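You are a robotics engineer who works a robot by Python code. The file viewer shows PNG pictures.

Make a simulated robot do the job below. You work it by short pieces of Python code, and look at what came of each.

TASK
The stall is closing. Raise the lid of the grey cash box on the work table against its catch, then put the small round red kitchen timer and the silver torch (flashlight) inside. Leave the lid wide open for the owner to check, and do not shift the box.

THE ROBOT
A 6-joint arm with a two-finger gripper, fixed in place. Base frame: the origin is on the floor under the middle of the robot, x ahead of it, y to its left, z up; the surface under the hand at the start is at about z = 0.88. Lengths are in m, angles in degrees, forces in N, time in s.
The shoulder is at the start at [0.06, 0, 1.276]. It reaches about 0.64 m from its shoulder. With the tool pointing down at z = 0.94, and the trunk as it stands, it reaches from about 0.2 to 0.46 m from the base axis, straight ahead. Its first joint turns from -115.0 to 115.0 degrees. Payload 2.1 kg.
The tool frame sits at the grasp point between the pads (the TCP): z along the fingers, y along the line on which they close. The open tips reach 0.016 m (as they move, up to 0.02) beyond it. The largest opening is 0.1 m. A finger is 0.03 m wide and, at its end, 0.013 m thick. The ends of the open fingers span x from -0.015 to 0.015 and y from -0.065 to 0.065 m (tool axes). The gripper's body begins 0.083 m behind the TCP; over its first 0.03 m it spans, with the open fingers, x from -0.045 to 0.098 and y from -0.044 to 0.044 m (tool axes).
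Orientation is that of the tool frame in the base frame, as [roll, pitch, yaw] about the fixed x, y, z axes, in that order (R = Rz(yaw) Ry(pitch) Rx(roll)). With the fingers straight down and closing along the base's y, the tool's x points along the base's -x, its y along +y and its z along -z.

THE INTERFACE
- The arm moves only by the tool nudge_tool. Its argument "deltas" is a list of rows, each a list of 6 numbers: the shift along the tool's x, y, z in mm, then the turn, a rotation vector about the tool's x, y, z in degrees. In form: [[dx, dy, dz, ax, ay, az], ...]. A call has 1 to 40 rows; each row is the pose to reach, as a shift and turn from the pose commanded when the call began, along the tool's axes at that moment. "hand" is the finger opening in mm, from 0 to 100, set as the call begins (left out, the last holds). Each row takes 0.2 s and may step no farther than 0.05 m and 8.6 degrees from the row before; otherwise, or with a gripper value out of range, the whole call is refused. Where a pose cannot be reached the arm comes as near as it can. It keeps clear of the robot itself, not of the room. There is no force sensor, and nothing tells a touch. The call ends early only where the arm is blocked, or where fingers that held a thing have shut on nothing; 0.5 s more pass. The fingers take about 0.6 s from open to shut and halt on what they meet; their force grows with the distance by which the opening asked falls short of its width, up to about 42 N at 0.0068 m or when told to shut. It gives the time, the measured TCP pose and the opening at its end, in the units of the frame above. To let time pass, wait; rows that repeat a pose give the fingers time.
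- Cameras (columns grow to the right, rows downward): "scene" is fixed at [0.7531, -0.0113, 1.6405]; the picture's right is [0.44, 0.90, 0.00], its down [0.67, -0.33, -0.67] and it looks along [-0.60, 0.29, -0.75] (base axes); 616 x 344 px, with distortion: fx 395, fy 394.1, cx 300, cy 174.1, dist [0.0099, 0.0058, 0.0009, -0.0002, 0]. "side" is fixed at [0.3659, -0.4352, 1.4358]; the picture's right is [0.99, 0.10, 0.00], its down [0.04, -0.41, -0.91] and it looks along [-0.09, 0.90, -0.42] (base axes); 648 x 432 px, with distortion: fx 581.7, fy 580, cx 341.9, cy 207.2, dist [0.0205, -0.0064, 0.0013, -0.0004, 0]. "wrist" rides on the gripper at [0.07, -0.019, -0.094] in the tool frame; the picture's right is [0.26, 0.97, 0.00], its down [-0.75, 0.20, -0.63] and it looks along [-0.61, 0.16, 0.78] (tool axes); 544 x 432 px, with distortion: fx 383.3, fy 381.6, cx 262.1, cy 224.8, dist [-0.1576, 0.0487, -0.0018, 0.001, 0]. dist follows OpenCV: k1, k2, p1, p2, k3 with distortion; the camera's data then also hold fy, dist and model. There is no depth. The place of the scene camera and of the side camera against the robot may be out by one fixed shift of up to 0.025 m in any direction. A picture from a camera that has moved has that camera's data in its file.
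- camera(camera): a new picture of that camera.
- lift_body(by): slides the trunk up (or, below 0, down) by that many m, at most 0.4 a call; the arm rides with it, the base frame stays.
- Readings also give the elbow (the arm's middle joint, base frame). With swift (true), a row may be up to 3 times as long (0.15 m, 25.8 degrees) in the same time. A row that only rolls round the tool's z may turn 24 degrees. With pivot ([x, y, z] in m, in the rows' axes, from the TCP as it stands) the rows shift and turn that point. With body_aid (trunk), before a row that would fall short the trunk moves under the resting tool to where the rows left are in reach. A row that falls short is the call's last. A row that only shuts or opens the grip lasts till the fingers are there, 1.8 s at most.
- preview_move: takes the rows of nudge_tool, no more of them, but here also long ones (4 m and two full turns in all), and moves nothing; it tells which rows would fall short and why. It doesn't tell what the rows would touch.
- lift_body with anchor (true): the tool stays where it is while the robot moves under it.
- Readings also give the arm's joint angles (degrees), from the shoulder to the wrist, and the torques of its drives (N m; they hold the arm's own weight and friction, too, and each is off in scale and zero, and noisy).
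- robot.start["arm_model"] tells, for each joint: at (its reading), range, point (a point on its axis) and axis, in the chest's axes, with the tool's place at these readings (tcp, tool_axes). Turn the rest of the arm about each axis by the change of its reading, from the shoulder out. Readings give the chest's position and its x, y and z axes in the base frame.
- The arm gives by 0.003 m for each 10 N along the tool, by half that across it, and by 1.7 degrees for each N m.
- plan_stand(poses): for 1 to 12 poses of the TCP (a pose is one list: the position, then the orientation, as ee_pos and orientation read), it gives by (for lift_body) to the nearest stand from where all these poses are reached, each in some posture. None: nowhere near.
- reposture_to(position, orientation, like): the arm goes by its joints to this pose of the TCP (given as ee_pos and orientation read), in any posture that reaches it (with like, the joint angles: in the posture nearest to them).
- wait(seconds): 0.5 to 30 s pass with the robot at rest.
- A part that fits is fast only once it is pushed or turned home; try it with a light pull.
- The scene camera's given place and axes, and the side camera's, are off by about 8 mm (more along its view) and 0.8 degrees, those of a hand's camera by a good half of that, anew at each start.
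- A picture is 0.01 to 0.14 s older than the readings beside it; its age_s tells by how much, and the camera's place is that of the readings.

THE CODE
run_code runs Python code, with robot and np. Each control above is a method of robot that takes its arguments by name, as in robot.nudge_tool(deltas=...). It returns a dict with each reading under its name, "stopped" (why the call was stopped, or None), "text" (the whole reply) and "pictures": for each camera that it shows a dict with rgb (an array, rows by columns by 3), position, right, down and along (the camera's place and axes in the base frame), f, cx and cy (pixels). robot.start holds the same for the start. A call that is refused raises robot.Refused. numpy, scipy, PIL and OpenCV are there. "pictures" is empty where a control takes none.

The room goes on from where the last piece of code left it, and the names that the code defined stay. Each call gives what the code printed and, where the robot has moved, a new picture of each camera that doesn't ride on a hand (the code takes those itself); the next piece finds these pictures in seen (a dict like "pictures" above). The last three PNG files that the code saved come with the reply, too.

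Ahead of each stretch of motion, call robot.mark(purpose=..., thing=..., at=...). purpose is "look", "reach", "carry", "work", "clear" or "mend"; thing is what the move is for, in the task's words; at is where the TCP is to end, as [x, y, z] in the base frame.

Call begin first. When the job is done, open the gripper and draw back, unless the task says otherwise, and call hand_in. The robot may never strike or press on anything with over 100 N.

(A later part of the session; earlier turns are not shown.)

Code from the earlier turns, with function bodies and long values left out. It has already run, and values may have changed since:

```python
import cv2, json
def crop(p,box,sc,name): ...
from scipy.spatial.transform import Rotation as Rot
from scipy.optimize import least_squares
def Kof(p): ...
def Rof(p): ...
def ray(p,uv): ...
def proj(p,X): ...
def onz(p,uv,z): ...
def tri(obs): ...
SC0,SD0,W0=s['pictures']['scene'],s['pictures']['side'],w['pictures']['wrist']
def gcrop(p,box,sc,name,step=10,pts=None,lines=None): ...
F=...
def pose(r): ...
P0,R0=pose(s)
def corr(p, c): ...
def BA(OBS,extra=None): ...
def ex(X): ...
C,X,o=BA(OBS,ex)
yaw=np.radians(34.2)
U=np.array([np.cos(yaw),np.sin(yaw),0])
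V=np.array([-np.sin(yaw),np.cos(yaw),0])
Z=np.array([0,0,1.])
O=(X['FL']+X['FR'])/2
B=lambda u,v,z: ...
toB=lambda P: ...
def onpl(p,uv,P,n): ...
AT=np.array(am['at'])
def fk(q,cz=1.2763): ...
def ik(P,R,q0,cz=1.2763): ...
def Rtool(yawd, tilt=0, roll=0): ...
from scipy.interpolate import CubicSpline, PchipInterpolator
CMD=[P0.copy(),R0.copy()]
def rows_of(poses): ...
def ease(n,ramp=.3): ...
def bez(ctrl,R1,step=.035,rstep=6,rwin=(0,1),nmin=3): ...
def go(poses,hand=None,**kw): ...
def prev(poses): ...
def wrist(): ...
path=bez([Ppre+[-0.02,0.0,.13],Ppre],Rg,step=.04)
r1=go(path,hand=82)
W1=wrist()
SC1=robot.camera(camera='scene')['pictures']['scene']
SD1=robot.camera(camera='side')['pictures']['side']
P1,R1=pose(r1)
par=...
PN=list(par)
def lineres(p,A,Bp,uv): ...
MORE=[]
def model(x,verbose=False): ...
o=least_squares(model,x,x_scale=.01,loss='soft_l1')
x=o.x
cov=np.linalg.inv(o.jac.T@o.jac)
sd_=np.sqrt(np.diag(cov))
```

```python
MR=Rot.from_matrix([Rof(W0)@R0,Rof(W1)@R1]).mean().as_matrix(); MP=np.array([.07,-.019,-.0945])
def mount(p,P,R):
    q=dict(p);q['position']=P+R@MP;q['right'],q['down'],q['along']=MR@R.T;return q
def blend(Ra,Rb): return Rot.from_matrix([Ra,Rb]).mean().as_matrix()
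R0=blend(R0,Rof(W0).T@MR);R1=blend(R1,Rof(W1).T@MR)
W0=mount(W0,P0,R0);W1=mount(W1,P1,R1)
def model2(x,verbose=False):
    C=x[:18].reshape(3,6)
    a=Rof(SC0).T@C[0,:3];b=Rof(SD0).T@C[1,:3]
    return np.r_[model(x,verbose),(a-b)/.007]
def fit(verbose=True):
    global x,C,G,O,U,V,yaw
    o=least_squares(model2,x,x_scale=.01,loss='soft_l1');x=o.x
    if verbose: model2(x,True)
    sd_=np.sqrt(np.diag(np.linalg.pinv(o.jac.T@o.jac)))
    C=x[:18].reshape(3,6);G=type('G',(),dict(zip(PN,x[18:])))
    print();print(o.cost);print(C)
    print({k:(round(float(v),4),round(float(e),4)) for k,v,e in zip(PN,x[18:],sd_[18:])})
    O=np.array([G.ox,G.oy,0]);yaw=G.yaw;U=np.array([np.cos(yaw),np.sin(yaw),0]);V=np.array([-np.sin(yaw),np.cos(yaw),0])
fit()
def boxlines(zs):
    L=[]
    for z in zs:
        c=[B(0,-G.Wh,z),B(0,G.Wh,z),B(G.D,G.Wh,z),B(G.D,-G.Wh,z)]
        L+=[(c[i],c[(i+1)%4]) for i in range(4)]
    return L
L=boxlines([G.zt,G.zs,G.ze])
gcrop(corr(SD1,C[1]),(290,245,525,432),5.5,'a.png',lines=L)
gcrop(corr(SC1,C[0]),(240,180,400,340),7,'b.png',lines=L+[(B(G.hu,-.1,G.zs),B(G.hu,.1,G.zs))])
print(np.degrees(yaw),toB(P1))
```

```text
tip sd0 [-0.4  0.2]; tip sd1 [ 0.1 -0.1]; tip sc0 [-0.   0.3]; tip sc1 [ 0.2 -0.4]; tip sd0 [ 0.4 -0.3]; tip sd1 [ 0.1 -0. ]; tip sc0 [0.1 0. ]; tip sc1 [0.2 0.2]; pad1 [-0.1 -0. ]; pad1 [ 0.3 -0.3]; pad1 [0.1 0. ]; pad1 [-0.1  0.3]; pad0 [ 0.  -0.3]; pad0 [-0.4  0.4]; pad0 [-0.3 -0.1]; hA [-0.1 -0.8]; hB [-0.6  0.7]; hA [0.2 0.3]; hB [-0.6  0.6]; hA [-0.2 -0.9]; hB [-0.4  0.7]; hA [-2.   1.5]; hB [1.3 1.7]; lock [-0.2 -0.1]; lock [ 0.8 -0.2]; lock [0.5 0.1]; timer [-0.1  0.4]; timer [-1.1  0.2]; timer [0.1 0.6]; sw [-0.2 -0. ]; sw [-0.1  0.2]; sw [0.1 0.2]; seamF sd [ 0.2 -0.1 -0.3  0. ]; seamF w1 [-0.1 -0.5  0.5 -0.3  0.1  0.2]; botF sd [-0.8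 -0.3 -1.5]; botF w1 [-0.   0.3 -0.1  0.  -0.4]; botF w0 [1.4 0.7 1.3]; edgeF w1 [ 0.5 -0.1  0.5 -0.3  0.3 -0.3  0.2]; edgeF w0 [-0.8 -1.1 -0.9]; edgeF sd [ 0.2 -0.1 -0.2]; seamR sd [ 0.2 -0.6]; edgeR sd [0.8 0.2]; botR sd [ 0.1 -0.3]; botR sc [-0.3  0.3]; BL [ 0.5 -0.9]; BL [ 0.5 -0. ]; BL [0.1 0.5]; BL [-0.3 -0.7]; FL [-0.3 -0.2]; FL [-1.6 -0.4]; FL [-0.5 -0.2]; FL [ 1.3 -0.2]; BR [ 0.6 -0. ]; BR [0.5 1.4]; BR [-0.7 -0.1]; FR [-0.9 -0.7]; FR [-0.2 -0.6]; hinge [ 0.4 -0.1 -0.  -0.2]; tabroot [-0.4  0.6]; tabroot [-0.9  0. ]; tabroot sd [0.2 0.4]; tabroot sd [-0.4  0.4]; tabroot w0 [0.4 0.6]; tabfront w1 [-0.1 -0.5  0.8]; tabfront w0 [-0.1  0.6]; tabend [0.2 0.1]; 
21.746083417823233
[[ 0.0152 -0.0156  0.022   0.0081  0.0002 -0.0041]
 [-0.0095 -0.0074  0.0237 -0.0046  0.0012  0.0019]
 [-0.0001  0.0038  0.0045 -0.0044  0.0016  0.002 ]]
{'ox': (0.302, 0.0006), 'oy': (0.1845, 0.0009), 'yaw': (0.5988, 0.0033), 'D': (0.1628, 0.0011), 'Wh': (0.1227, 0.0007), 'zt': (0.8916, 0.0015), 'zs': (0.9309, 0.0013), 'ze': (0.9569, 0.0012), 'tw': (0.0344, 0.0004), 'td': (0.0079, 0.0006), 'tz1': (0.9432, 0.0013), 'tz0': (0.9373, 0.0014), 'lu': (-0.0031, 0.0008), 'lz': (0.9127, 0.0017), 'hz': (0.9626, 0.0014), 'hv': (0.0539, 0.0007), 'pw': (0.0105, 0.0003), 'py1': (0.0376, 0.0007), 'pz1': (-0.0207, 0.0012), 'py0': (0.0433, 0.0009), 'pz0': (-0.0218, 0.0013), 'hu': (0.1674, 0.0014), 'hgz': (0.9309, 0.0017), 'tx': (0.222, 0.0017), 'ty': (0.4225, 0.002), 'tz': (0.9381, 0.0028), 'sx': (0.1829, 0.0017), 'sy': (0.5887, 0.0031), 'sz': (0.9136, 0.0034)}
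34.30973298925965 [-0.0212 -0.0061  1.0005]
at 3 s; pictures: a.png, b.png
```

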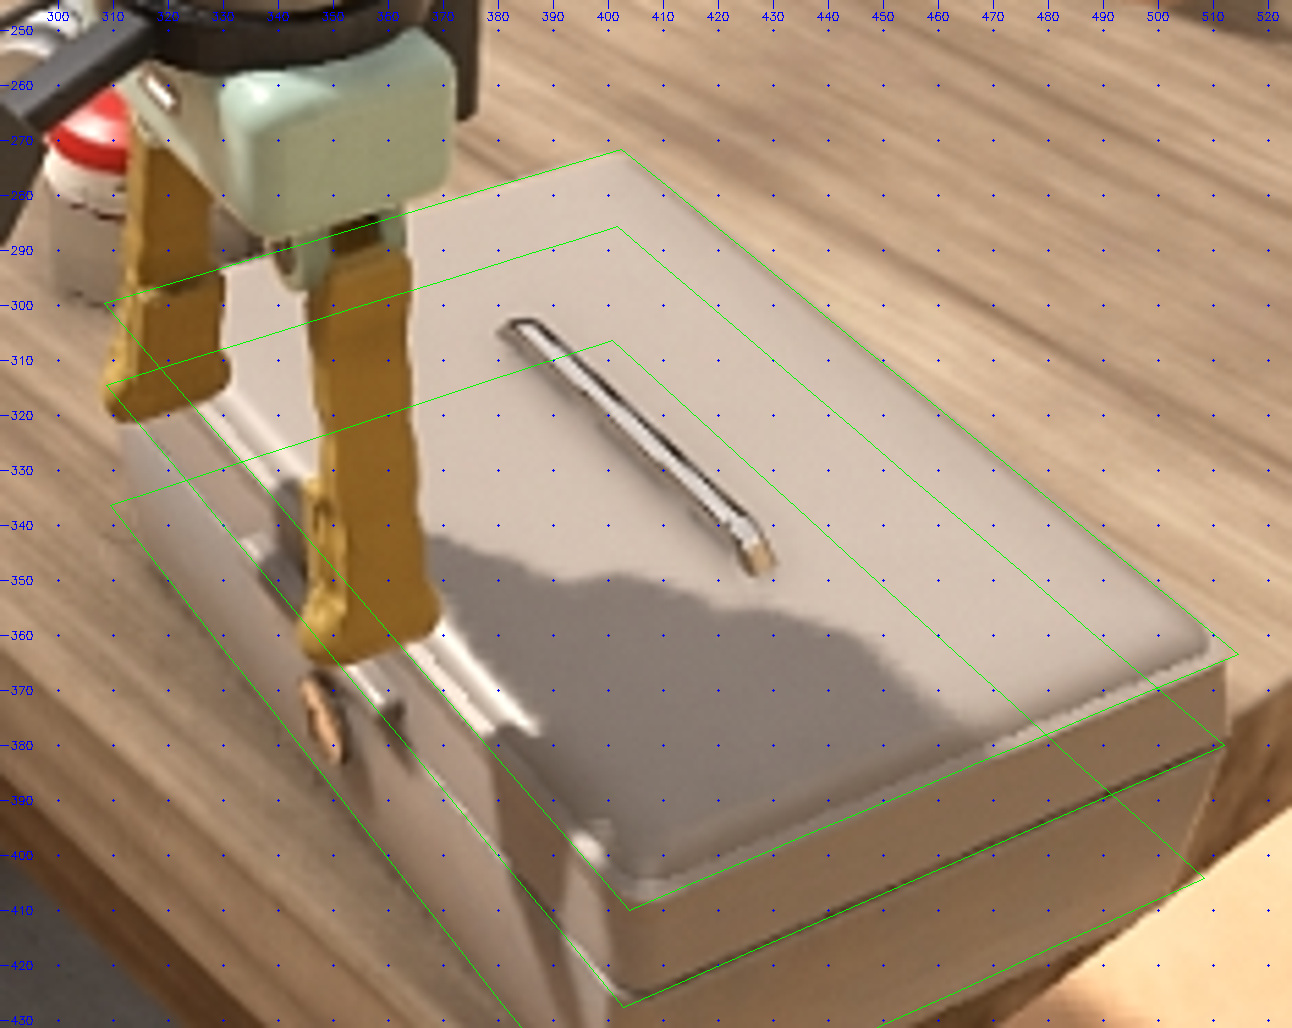

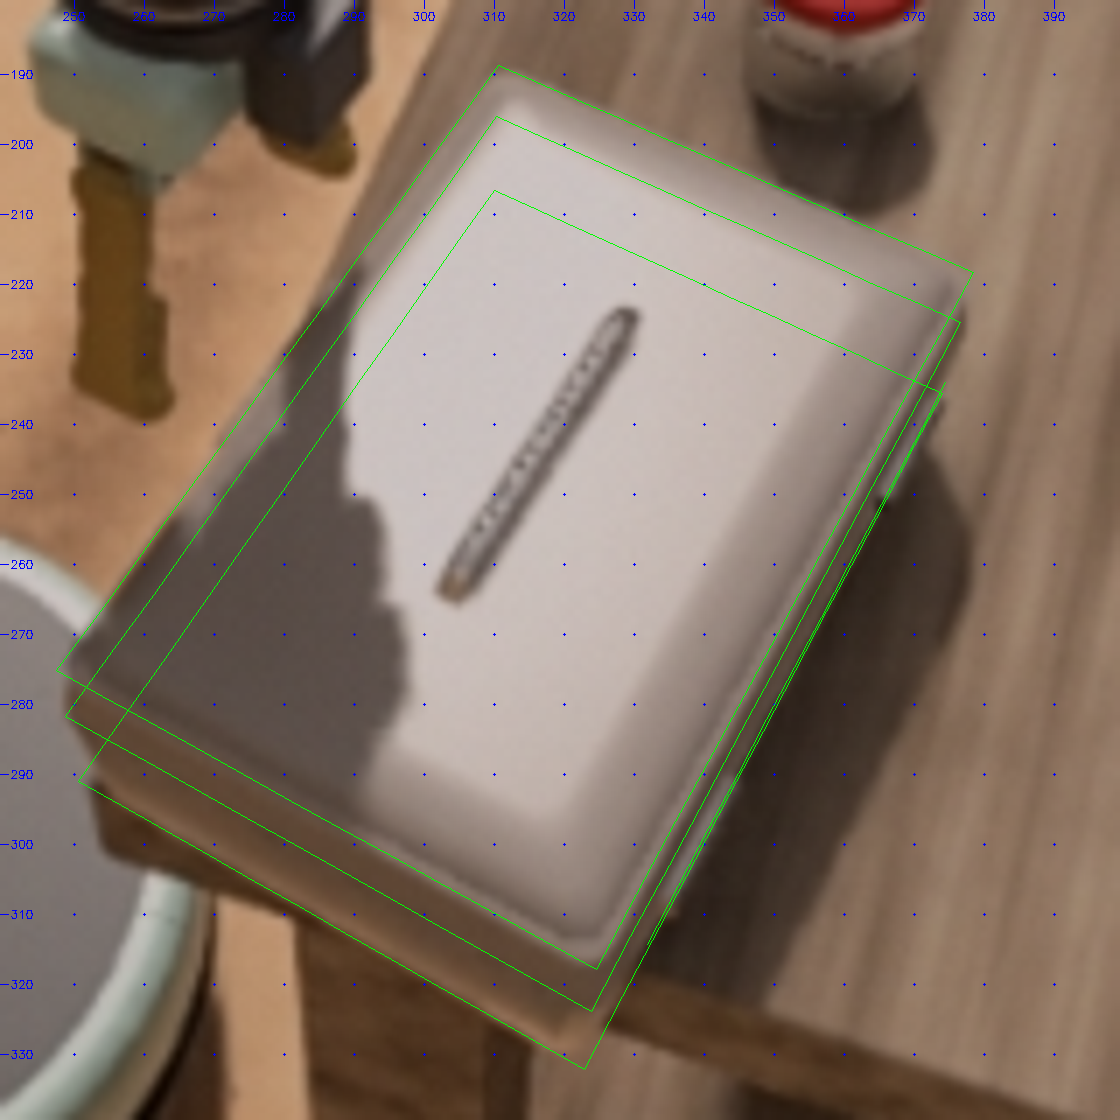

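```python
w1=corr(W1,C[2])
sil={1:[(409,168.5),(420,171.5),(430,181),(434,192),(402,170.5),(394,176),(385,187),(375,205),(367,221),(365.7,230),(367.5,240)],
    -1:[(110,96),(122,98),(130,105),(96,99),(82,111),(136,122),(136,140),(134,165),(131,178)]}
def segdist(o,d,A,Bp):
    Pp=np.linspace(A,Bp,60)-o;return np.min(np.linalg.norm(Pp-np.outer(Pp@d,d),axis=1))
def f(y):
    return [1000*(segdist(*ray(w1,uv),P1+R1@[-y[2],sy*y[0],y[1]],P1+R1@[y[2],sy*y[0],y[1]])-y[3]) for sy in sil for uv in sil[sy]]
o=least_squares(f,[.048,.011,.009,.006],x_scale=.001);print(o.x,o.fun.round(1))
for sy,uv in[(1,(400,189)),(-1,(128,125))]:
    print('pad end',R1.T@(onpl(w1,uv,P1+R1@[G.pw,0,0],R1[:,0])-P1))
sd=corr(SD0,C[1])
for uv in[(233.3,86),(235,89.5),(239,91),(245,91.2),(251,91),(254.5,89.5),(256.3,86),(255,82),(252.5,79),(235.5,80.5),(233,65),(249.5,65)]:
    print(uv,(R0.T@(onpl(sd,uv,P0+R0@[0,.056,0],R0[:,1])-P0))*1000)
```

```text
[0.0493 0.0111 0.0082 0.0081] [ 0.3 -0.  -0.2 -0.  -0.  -0.3  0.   0.1 -0.1 -0.2  0.2 -0.1  0.3  0.2 -0.2  0.3 -0.2  0.2  0.2 -0.2]
pad end [0.0105 0.0435 0.008 ]
pad end [ 0.0105 -0.0429  0.0082]
(233.3, 86) [15.8119 56.      9.2216]
(235, 89.5) [13.8329 56.     13.9827]
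(239, 91) [ 8.4121 56.     15.9152]
(245, 91.2) [ 0.0639 56.     15.9814]
(251, 91) [-8.3082 56.     15.4961]
(254.5, 89.5) [-13.3088  56.      13.3092]
(256.3, 86) [-16.1155  56.       8.4482]
(255, 82) [-14.6755  56.       3.0362]
(252.5, 79) [-11.501   56.      -0.9549]
(235.5, 80.5) [12.1428 56.      1.6268]
(233, 65) [ 13.8895  56.     -19.164 ]
(249.5, 65) [ -8.6801  56.     -19.6331]
at 3 s; pictures: none, as the robot has not moved
```

```python
Rg=Rtool(np.degrees(yaw),0)
Pg=B(-.0162,0,.9505)
robot.mark(purpose='reach',thing='lid of the grey cash box',at=list(map(float,Pg)))
r2=go(bez([B(-.021,0,.975),B(-.021,0,.955),Pg],Rg,step=.016))
def snap(r):
    P,R=pose(r);W=wrist();R=blend(R,Rof(W).T@MR)
    return P,R,mount(W,P,R),robot.camera(camera='scene')['pictures']['scene'],robot.camera(camera='side')['pictures']['side']
P2,R2,W2,SC2,SD2=snap(r2)
tabpts=[B(a,sv*G.tw,z) for a in(0,-G.td) for sv in(-1,1) for z in(G.tz0,G.tz1)]
gcrop(corr(W2,C[2]),(0,40,544,400),2.6,'a.png',step=20,pts=tabpts+[B(G.lu,0,G.lz)],lines=L)
gcrop(corr(SD2,C[1]),(310,315,400,410),12,'b.png',pts=[P2+R2@[sx*.0082,sy*.0493,.0111] for sx in(-1,1) for sy in(-1,1)])
gcrop(W2,(80,90,440,300),4,'c.png')
```

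```text
t: 4.1
ee_pos: [0.2885, 0.175, 0.9493]
orientation: [179.9, -0.1, -145.9]
gripper_width: 0.0817
joint angles: [-37.3, 60.7, 0.0, 104.0, 0.4, 15.4, 2.8]
joint torques: [-0.69, -5.93, 0.36, -1.45, 0.16, -0.1, -0.08]
elbow: [0.2193, 0.1254, 1.3537]
joints allow a turn about the tool's z of: [170.0, -170.0]
trunk travel left (down, up): [-0.911, 0.079]
chest position: [0.0004, 0.0006, 1.2763]
chest axes: [[1.0, 0.0, -0.0001], [0.0, 1.0, -0.0003], [0.0001, 0.0003, 1.0]]
stopped None | meas-cmd mm (box axes) [-0.2912 -0.2445 -1.2   ] deg [-0.1002  0.0998  0.2098] box [-0.0165 -0.0002  0.9493]
at 4 s; pictures: scene, side, a.png, b.png, c.png
```

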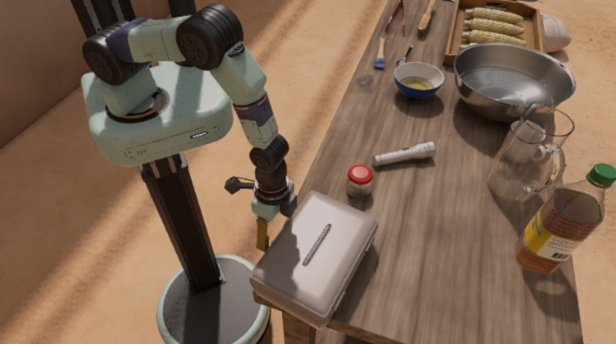

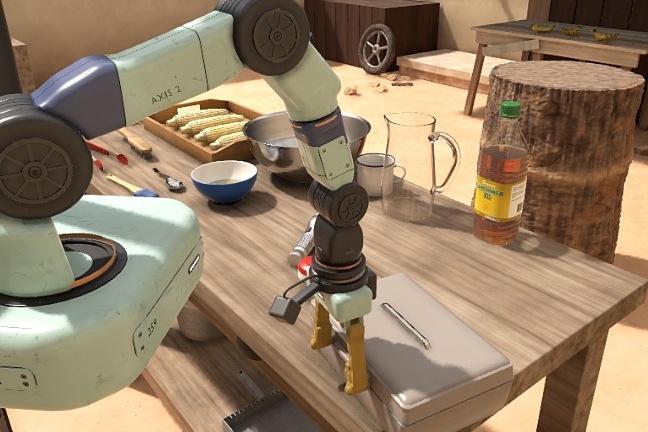

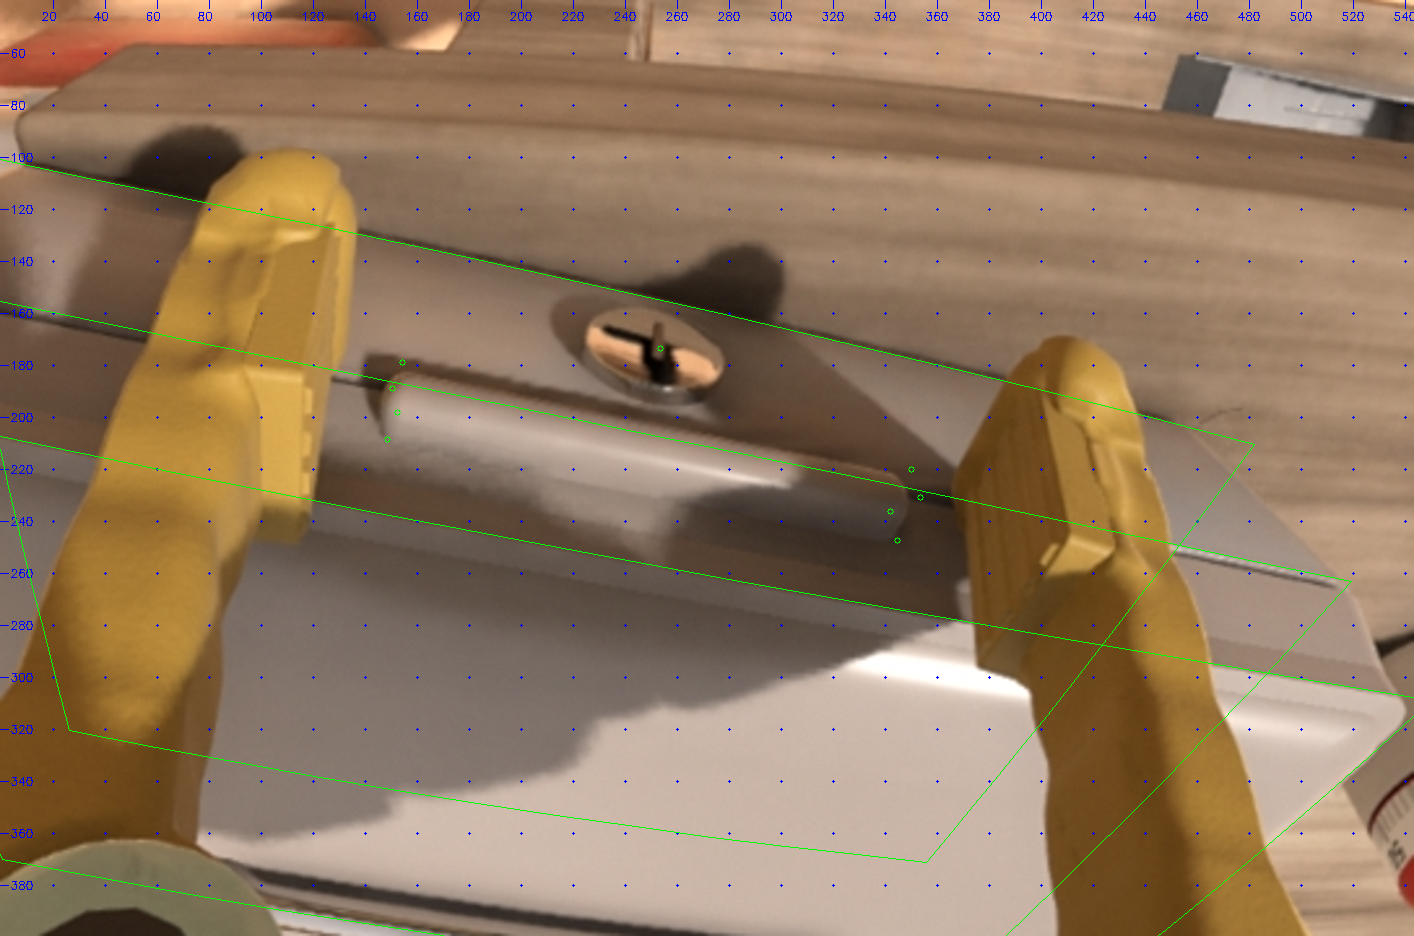

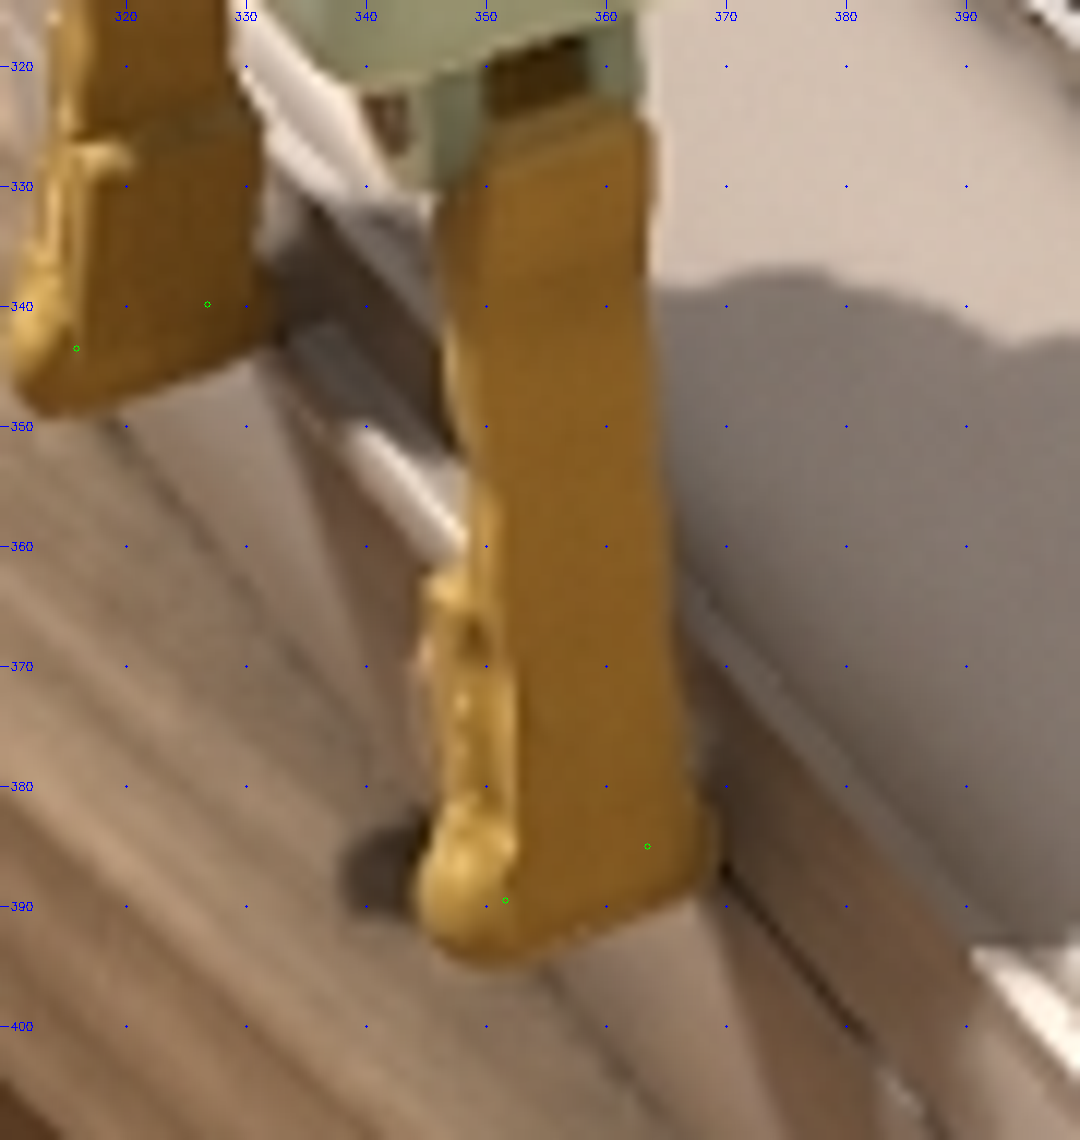

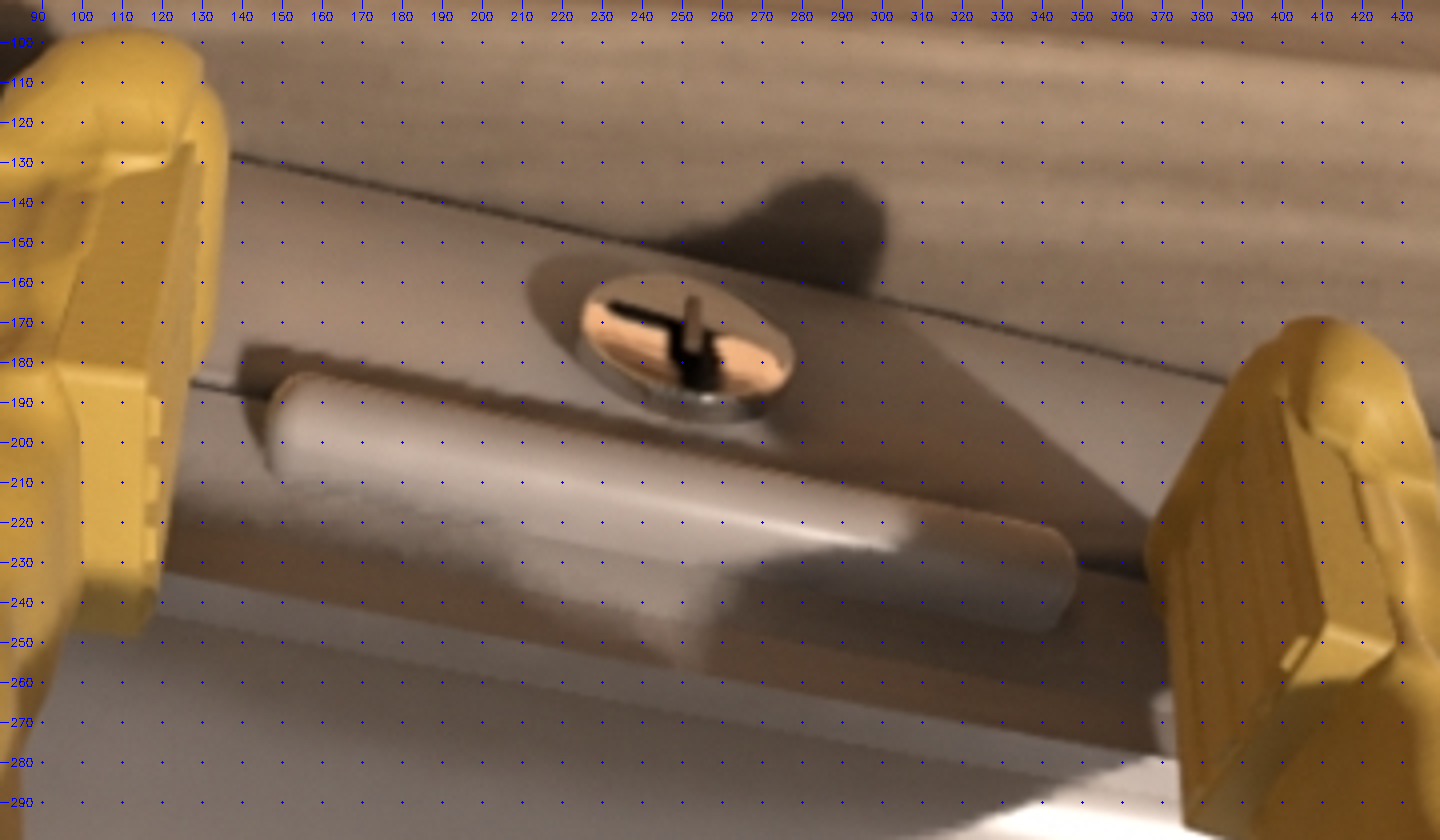

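```python
PIV=np.array([-.0082,0,.0118]); HU,HZ=.1645,.9312
piv0=toB(CMD[0]+CMD[1]@PIV); YD=np.degrees(yaw); Ob,Ub,Vb=O.copy(),U.copy(),V.copy()
def lidpt(u,z,th,hu=None,hz=None):
    hu=HU if hu is None else hu; hz=HZ if hz is None else hz
    a=np.radians(th);du,dz=u-hu,z-hz
    return hu+du*np.cos(a)+dz*np.sin(a),hz-du*np.sin(a)+dz*np.cos(a)
def lidpose(th,tilt=0,lift=0):
    u,z=lidpt(piv0[0],piv0[2],th);R=Rtool(YD,tilt)
    return Ob+u*Ub+z*Z-R@(PIV+[0,0,lift]),R
robot.mark(purpose='work',thing='lid of the grey cash box',at=list(map(float,lidpose(100,22)[0])))
r3a=go([tuple(CMD)],hand=64)
W3a=wrist()
if 0.062<r3a['gripper_width']<0.073:
    r3=go([lidpose(t) for t in(.7,2,3.6,5.4,7)])
    P3,R3,W3,SC3,SD3=snap(r3)
    gcrop(W3,(80,90,440,300),4,'b.png')
    gcrop(corr(SD3,C[1]),(290,245,525,432),5.5,'c.png',lines=boxlines([G.zt,G.zs]))
gcrop(W3a,(80,90,440,300),4,'a.png')
```

```text
t: 5.6
ee_pos: [0.2884, 0.175, 0.9493]
orientation: [179.9, 0.0, -146.0]
gripper_width: 0.0697
joint angles: [-37.4, 60.7, 0.0, 103.9, 0.2, 15.4, 3.1]
joint torques: [-0.74, -6.1, 0.22, -1.68, -0.09, -0.14, 0.07]
elbow: [0.2221, 0.1256, 1.3568]
joints allow a turn about the tool's z of: [170.0, -170.0]
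trunk travel left (down, up): [-0.911, 0.079]
chest position: [0.0002, 0.0003, 1.2763]
chest axes: [[1.0, 0.0, 0.0001], [0.0, 1.0, 0.0], [-0.0001, 0.0, 1.0]]
stopped None | meas-cmd mm (box axes) [-0.3738 -0.1881 -1.2   ] deg [-0.1    -0.0003  0.3097] box [-0.0166 -0.0002  0.9493]
t: 7.0
ee_pos: [0.2894, 0.1755, 0.9707]
orientation: [180.0, -0.3, -145.9]
gripper_width: 0.0692
joint angles: [-37.5, 56.2, 0.0, 105.4, 0.1, 18.7, 3.3]
joint torques: [-1.14, -7.39, 0.37, -3.08, 0.31, -0.6, -0.13]
elbow: [0.2174, 0.1236, 1.3706]
joints allow a turn about the tool's z of: [170.0, -170.0]
trunk travel left (down, up): [-0.911, 0.079]
chest position: [-0.0005, 0.0, 1.2752]
chest axes: [[1.0, -0.0002, 0.0], [0.0002, 1.0, 0.0005], [0.0, -0.0005, 1.0]]
stopped None | meas-cmd mm (box axes) [-1.4658 -0.3388 -0.7666] deg [-0.0005  0.3     0.2097] box [-0.0155 -0.0003  0.9707]
at 7 s; pictures: scene, side, b.png, c.png, a.png
```

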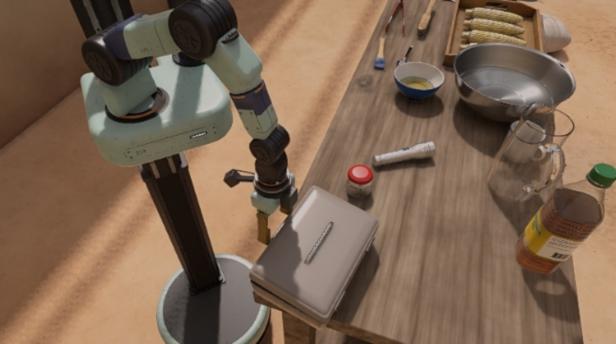

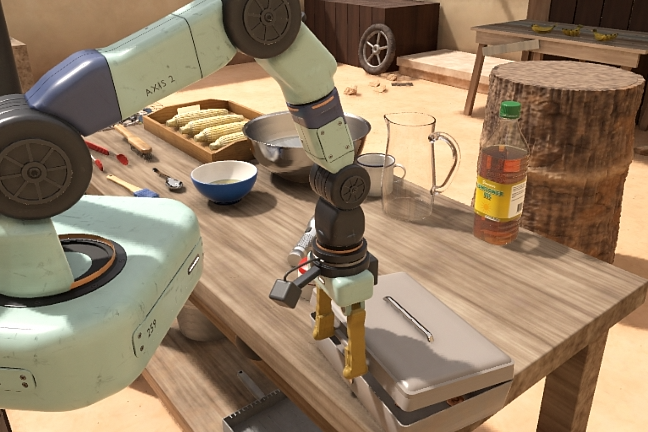

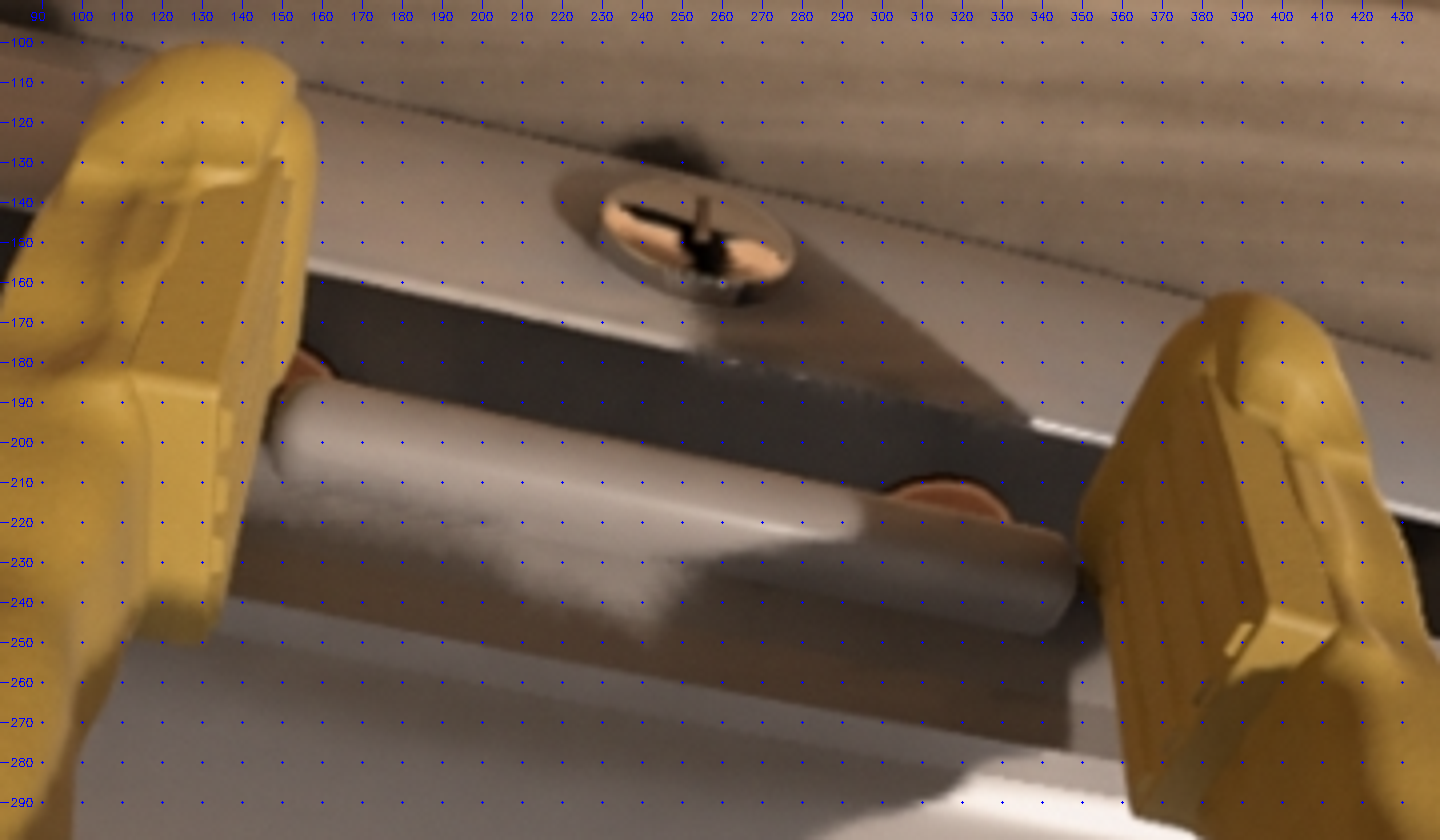

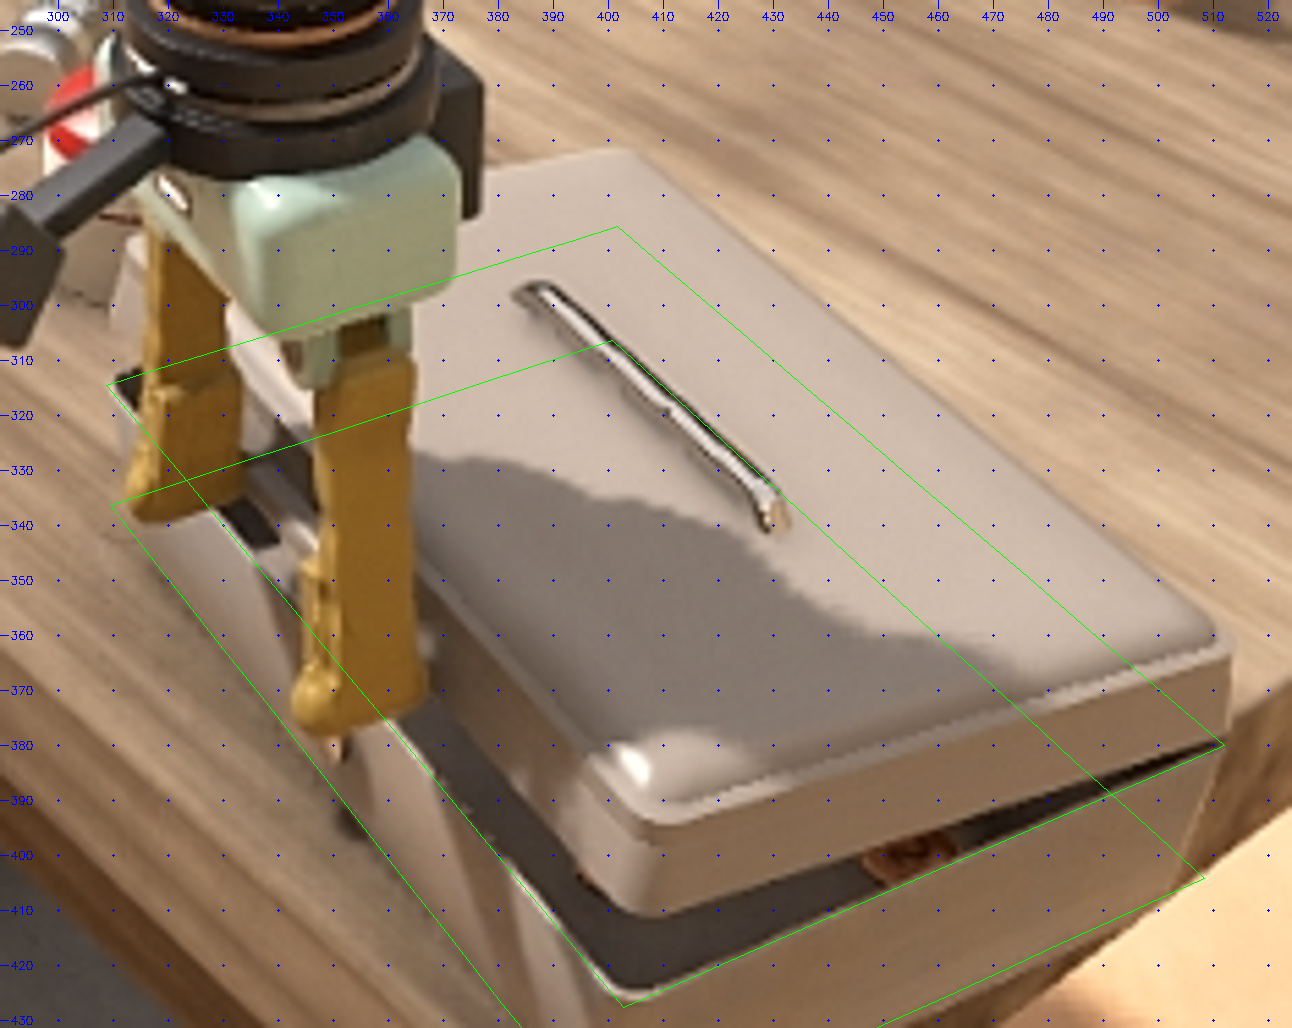

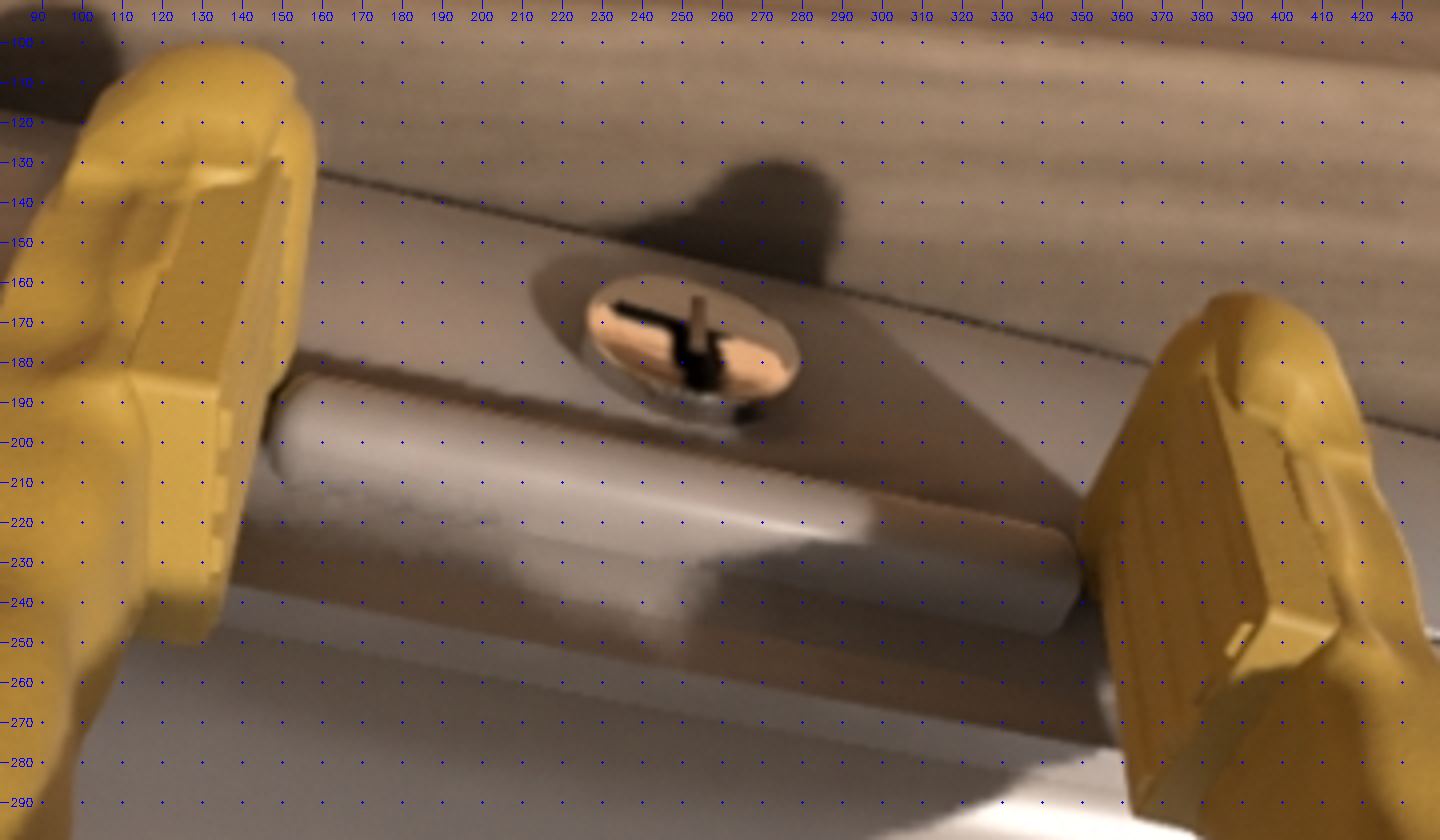

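```python
tiltf=PchipInterpolator([0,45,60,75,90,100,110,120],[0,0,1.5,6.5,15,22,29.5,37])
for th in(60,75,90,100,110,115):
    q,e=ik(*lidpose(th,float(tiltf(th))),AT);print(th,q.round(0),round(e,1))
def arc(t0,t1,n,lift=lambda t:0): return [lidpose(t,float(tiltf(t)),lift(t)) for t in t0+(t1-t0)*ease(n,.2)]
def lidlines(th,hu=None,hz=None):
    L=[]
    for z in(G.zs+.0005,G.ze):
        c=[]
        for a,v in[(0,-G.Wh),(0,G.Wh),(G.D,G.Wh),(G.D,-G.Wh)]:
            u_,z_=lidpt(a,z,th,hu,hz);c.append(B(u_,v,z_))
        L+=[(c[i],c[(i+1)%4]) for i in range(4)]
    return L
r4=go(arc(7,62,11))
P4,R4,W4,SC4,SD4=snap(r4)
gcrop(corr(W4,C[2]),(0,0,544,432),2.5,'a.png',step=20,lines=boxlines([G.zs]))
gcrop(corr(SD4,C[1]),(290,150,560,432),4.5,'b.png',lines=boxlines([G.zt,G.zs])+lidlines(62))
```

```text
60 [-37.  50.   0.  71.  -0.  58.   3.] 0.0
75 [-37.  56.   0.  55.  -0.  63.   2.] 0.0
90 [-37.  62.   0.  45.  -1.  59.   3.] 0.0
100 [-37.  65.   0.  42.  -1.  51.   3.] 0.0
110 [-37.  68.   0.  42.  -2.  40.   3.] 0.0
115 [-37.  71.   0.  41.  -2.  35.   4.] 0.0
t: 9.6
ee_pos: [0.3701, 0.2315, 1.0982]
orientation: [-179.9, 1.9, -145.5]
gripper_width: 0.0642
joint angles: [-36.7, 50.6, 0.0, 68.9, -0.2, 58.6, 2.5]
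joint torques: [-0.61, -6.7, 0.35, -3.21, 0.13, 0.01, -0.03]
elbow: [0.2091, 0.1123, 1.3944]
joints allow a turn about the tool's z of: [170.0, -170.0]
trunk travel left (down, up): [-0.911, 0.079]
chest position: [0.0003, 0.0016, 1.2763]
chest axes: [[1.0, 0.0, 0.0], [0.0, 1.0, -0.0003], [0.0, 0.0003, 1.0]]
stopped None | meas-cmd mm (box axes) [ 1.2016  0.4295 -0.3546] deg [ 0.0937 -0.0231 -0.1901] box [0.0828 0.0004 1.0982]
at 10 s; pictures: scene, side, a.png, b.png
```

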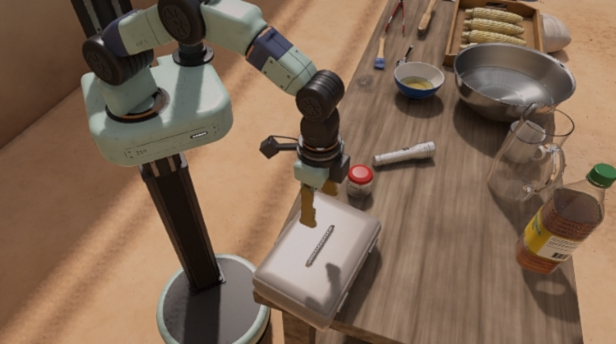

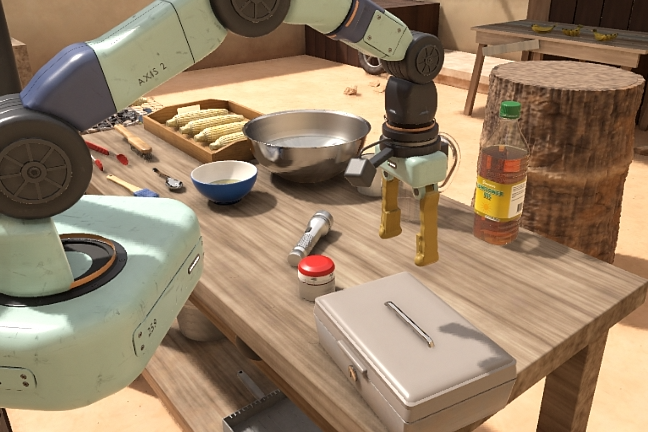

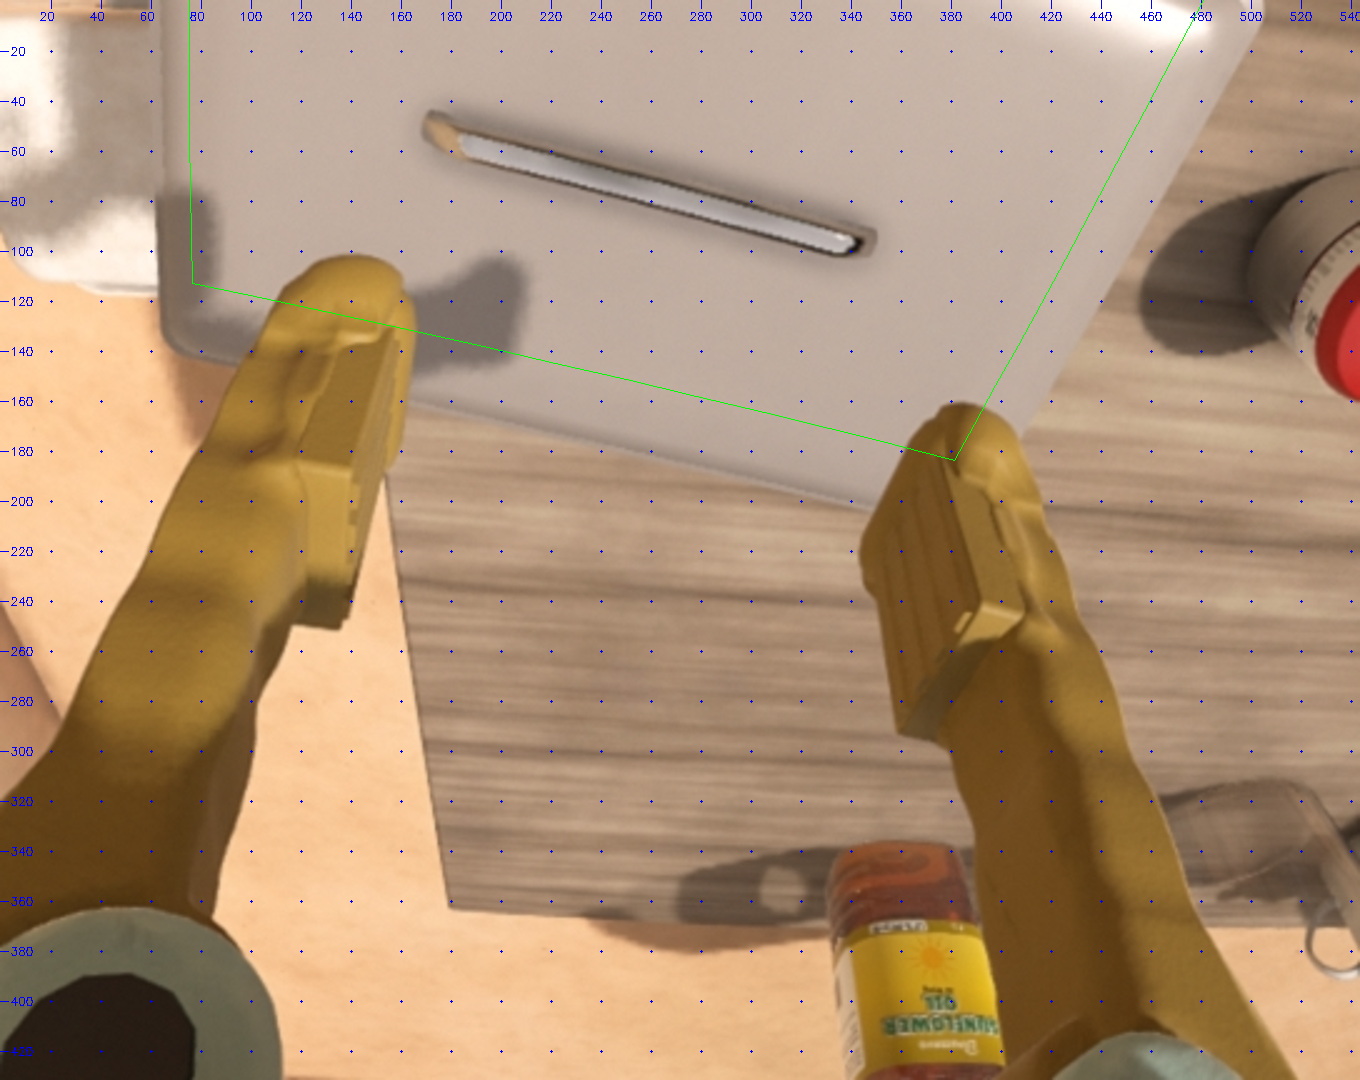

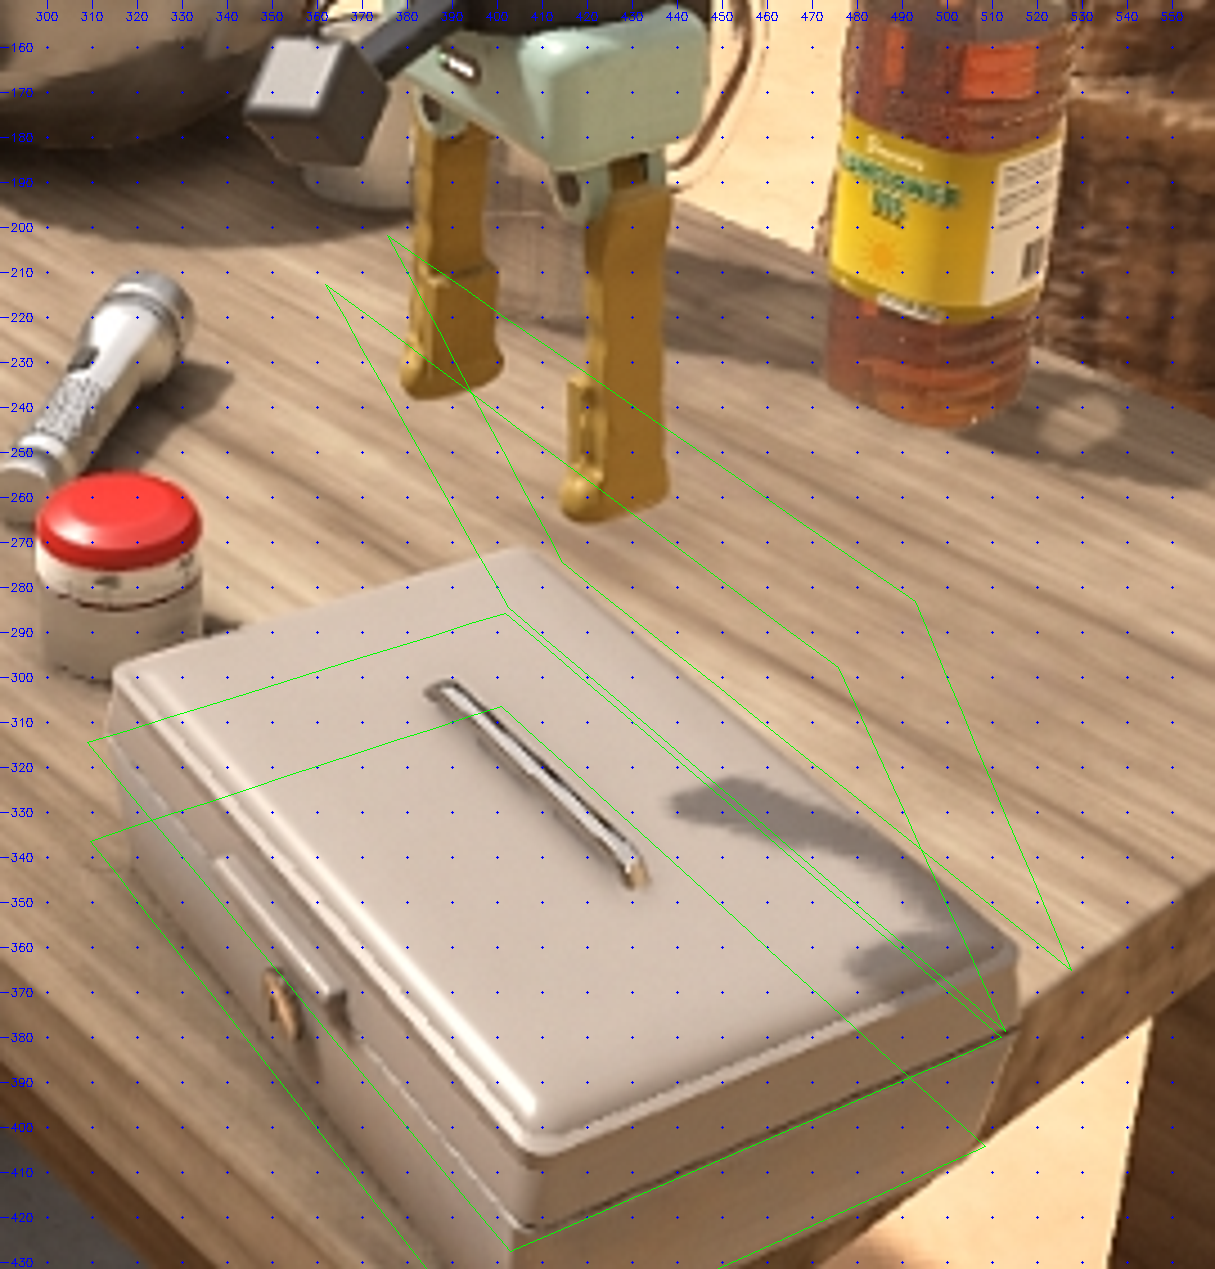

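```python
def track(pa,pb,uv,h=9,m=10):
    A=cv2.cvtColor(pa['rgb'],cv2.COLOR_RGB2GRAY).astype(np.float32);Bm=cv2.cvtColor(pb['rgb'],cv2.COLOR_RGB2GRAY).astype(np.float32)
    u,v=int(round(uv[0])),int(round(uv[1]));k=8
    t=cv2.resize(cv2.getRectSubPix(A,(2*h+1,2*h+1),(u,v)),None,fx=k,fy=k,interpolation=cv2.INTER_CUBIC)
    S=cv2.resize(cv2.getRectSubPix(Bm,(2*(h+m)+1,2*(h+m)+1),(u,v)),None,fx=k,fy=k,interpolation=cv2.INTER_CUBIC)
    _,sc_,_,l=cv2.minMaxLoc(cv2.matchTemplate(S,t,cv2.TM_CCOEFF_NORMED))
    return np.array(l)/k-m,sc_
def shift(SDn,SCn,items):
    for n,ci,uv,z in items:
        p0,pn=(SD0,SDn) if ci else (SC0,SCn);d,q=track(p0,pn,uv,h=6);c=corr(p0,C[ci])
        print(n,d,round(q,2),(toB(onz(c,np.array(uv)+d,z))-toB(onz(c,uv,z)))*1000)
shift(SD4,SC4,[('lock',1,(348,375),.913),('FRseam',1,(406,421),.931),('FRtop',1,(404,403),.957),('hA',1,(385,304),.965),('hB',1,(426,344),.965),('FL',1,(315,304),.957),('BR',1,(508,364),.957),('FLs',0,(312,194),.957),('BLs',0,(374,221),.957),('hinge',0,(366,250),.931),('BRs',0,(321,324),.9)])
w4=corr(W4,C[2])
print('w4 handle',toB(onz(w4,(171,49),G.hz)),toB(onz(w4,(348,96),G.hz)),'back edge',toB(onz(w4,(170,162.5),G.ze)),toB(onz(w4,(340,202),G.ze)))
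sc,sd,w0=corr(SC0,C[0]),corr(SD0,C[1]),corr(W0,C[2])
print('chest led',tri([(sc,(198.5,135)),(sd,(194,264))]))
for uv in[(229,100),(222,112),(105,141),(88,125),(205,62),(82,78)]: print('chest top',onz(sc,uv,1.17))
print('table edge',[onz(sc,uv,G.zt) for uv in[(315.5,150),(283,225),(330,318),(400,335)]],[onz(corr(W2,C[2]),uv,G.zt) for uv in[(12,85),(200,86),(500,114)]])
gcrop(SC0,(335,130,445,205),11,'a.png')
gcrop(SD0,(275,200,350,310),10,'b.png')
gcrop(W3,(0,0,544,432),2.4,'c.png',step=20)
```

```text
lock [ 3.875 -2.25 ] 0.91 [6.5529 1.3471 0.    ]
FRseam [ 3.25 -2.75] 0.95 [5.6213 1.689  0.    ]
FRtop [ 3.5 -2.5] 0.99 [ 5.6445  1.3465 -0.    ]
hA [ 4.125 -1.25 ] 0.67 [ 6.7462 -0.1611 -0.    ]
hB [ 3.25 -2.5 ] 0.54 [6.5941 2.1236 0.    ]
FL [ 4.125 -1.875] 0.94 [ 7.2562  1.3984 -0.    ]
BR [ 3.125 -1.5  ] 0.98 [5.3225 0.2765 0.    ]
FLs [4.75 0.  ] 0.89 [9.1147 5.271  0.    ]
BLs [3.125 1.375] 0.95 [7.0046 0.0073 0.    ]
hinge [3.    1.625] 0.99 [ 6.8309 -0.4586  0.    ]
BRs [2.75  1.375] 0.92 [5.6293 0.2882 0.    ]
w4 handle [ 0.09   -0.0533  0.9626] [0.0902 0.0563 0.9626] back edge [ 0.1716 -0.0448  0.9569] [0.1727 0.0856 0.9569]
chest led (array([0.1504, 0.0851, 1.1297]), [array([0. , 0.2]), array([-0.2, -0.3])])
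chest top [0.1245 0.1599 1.17  ]
chest top [0.1535 0.1364 1.17  ]
chest top [ 0.1427 -0.0686  1.17  ]
chest top [ 0.0861 -0.09    1.17  ]
chest top [-0.024  0.157  1.17 ]
chest top [-0.0726 -0.0845  1.17  ]
table edge [array([0.0678, 0.3855, 0.8916]), array([0.2533, 0.2066, 0.8916]), array([0.488 , 0.1997, 0.8916]), array([0.572 , 0.3011, 0.8916])] [array([0.3545, 0.0922, 0.8916]), array([0.2969, 0.1473, 0.8916]), array([0.206 , 0.2391, 0.8916])]
at 10 s; pictures: a.png, b.png, c.png
```

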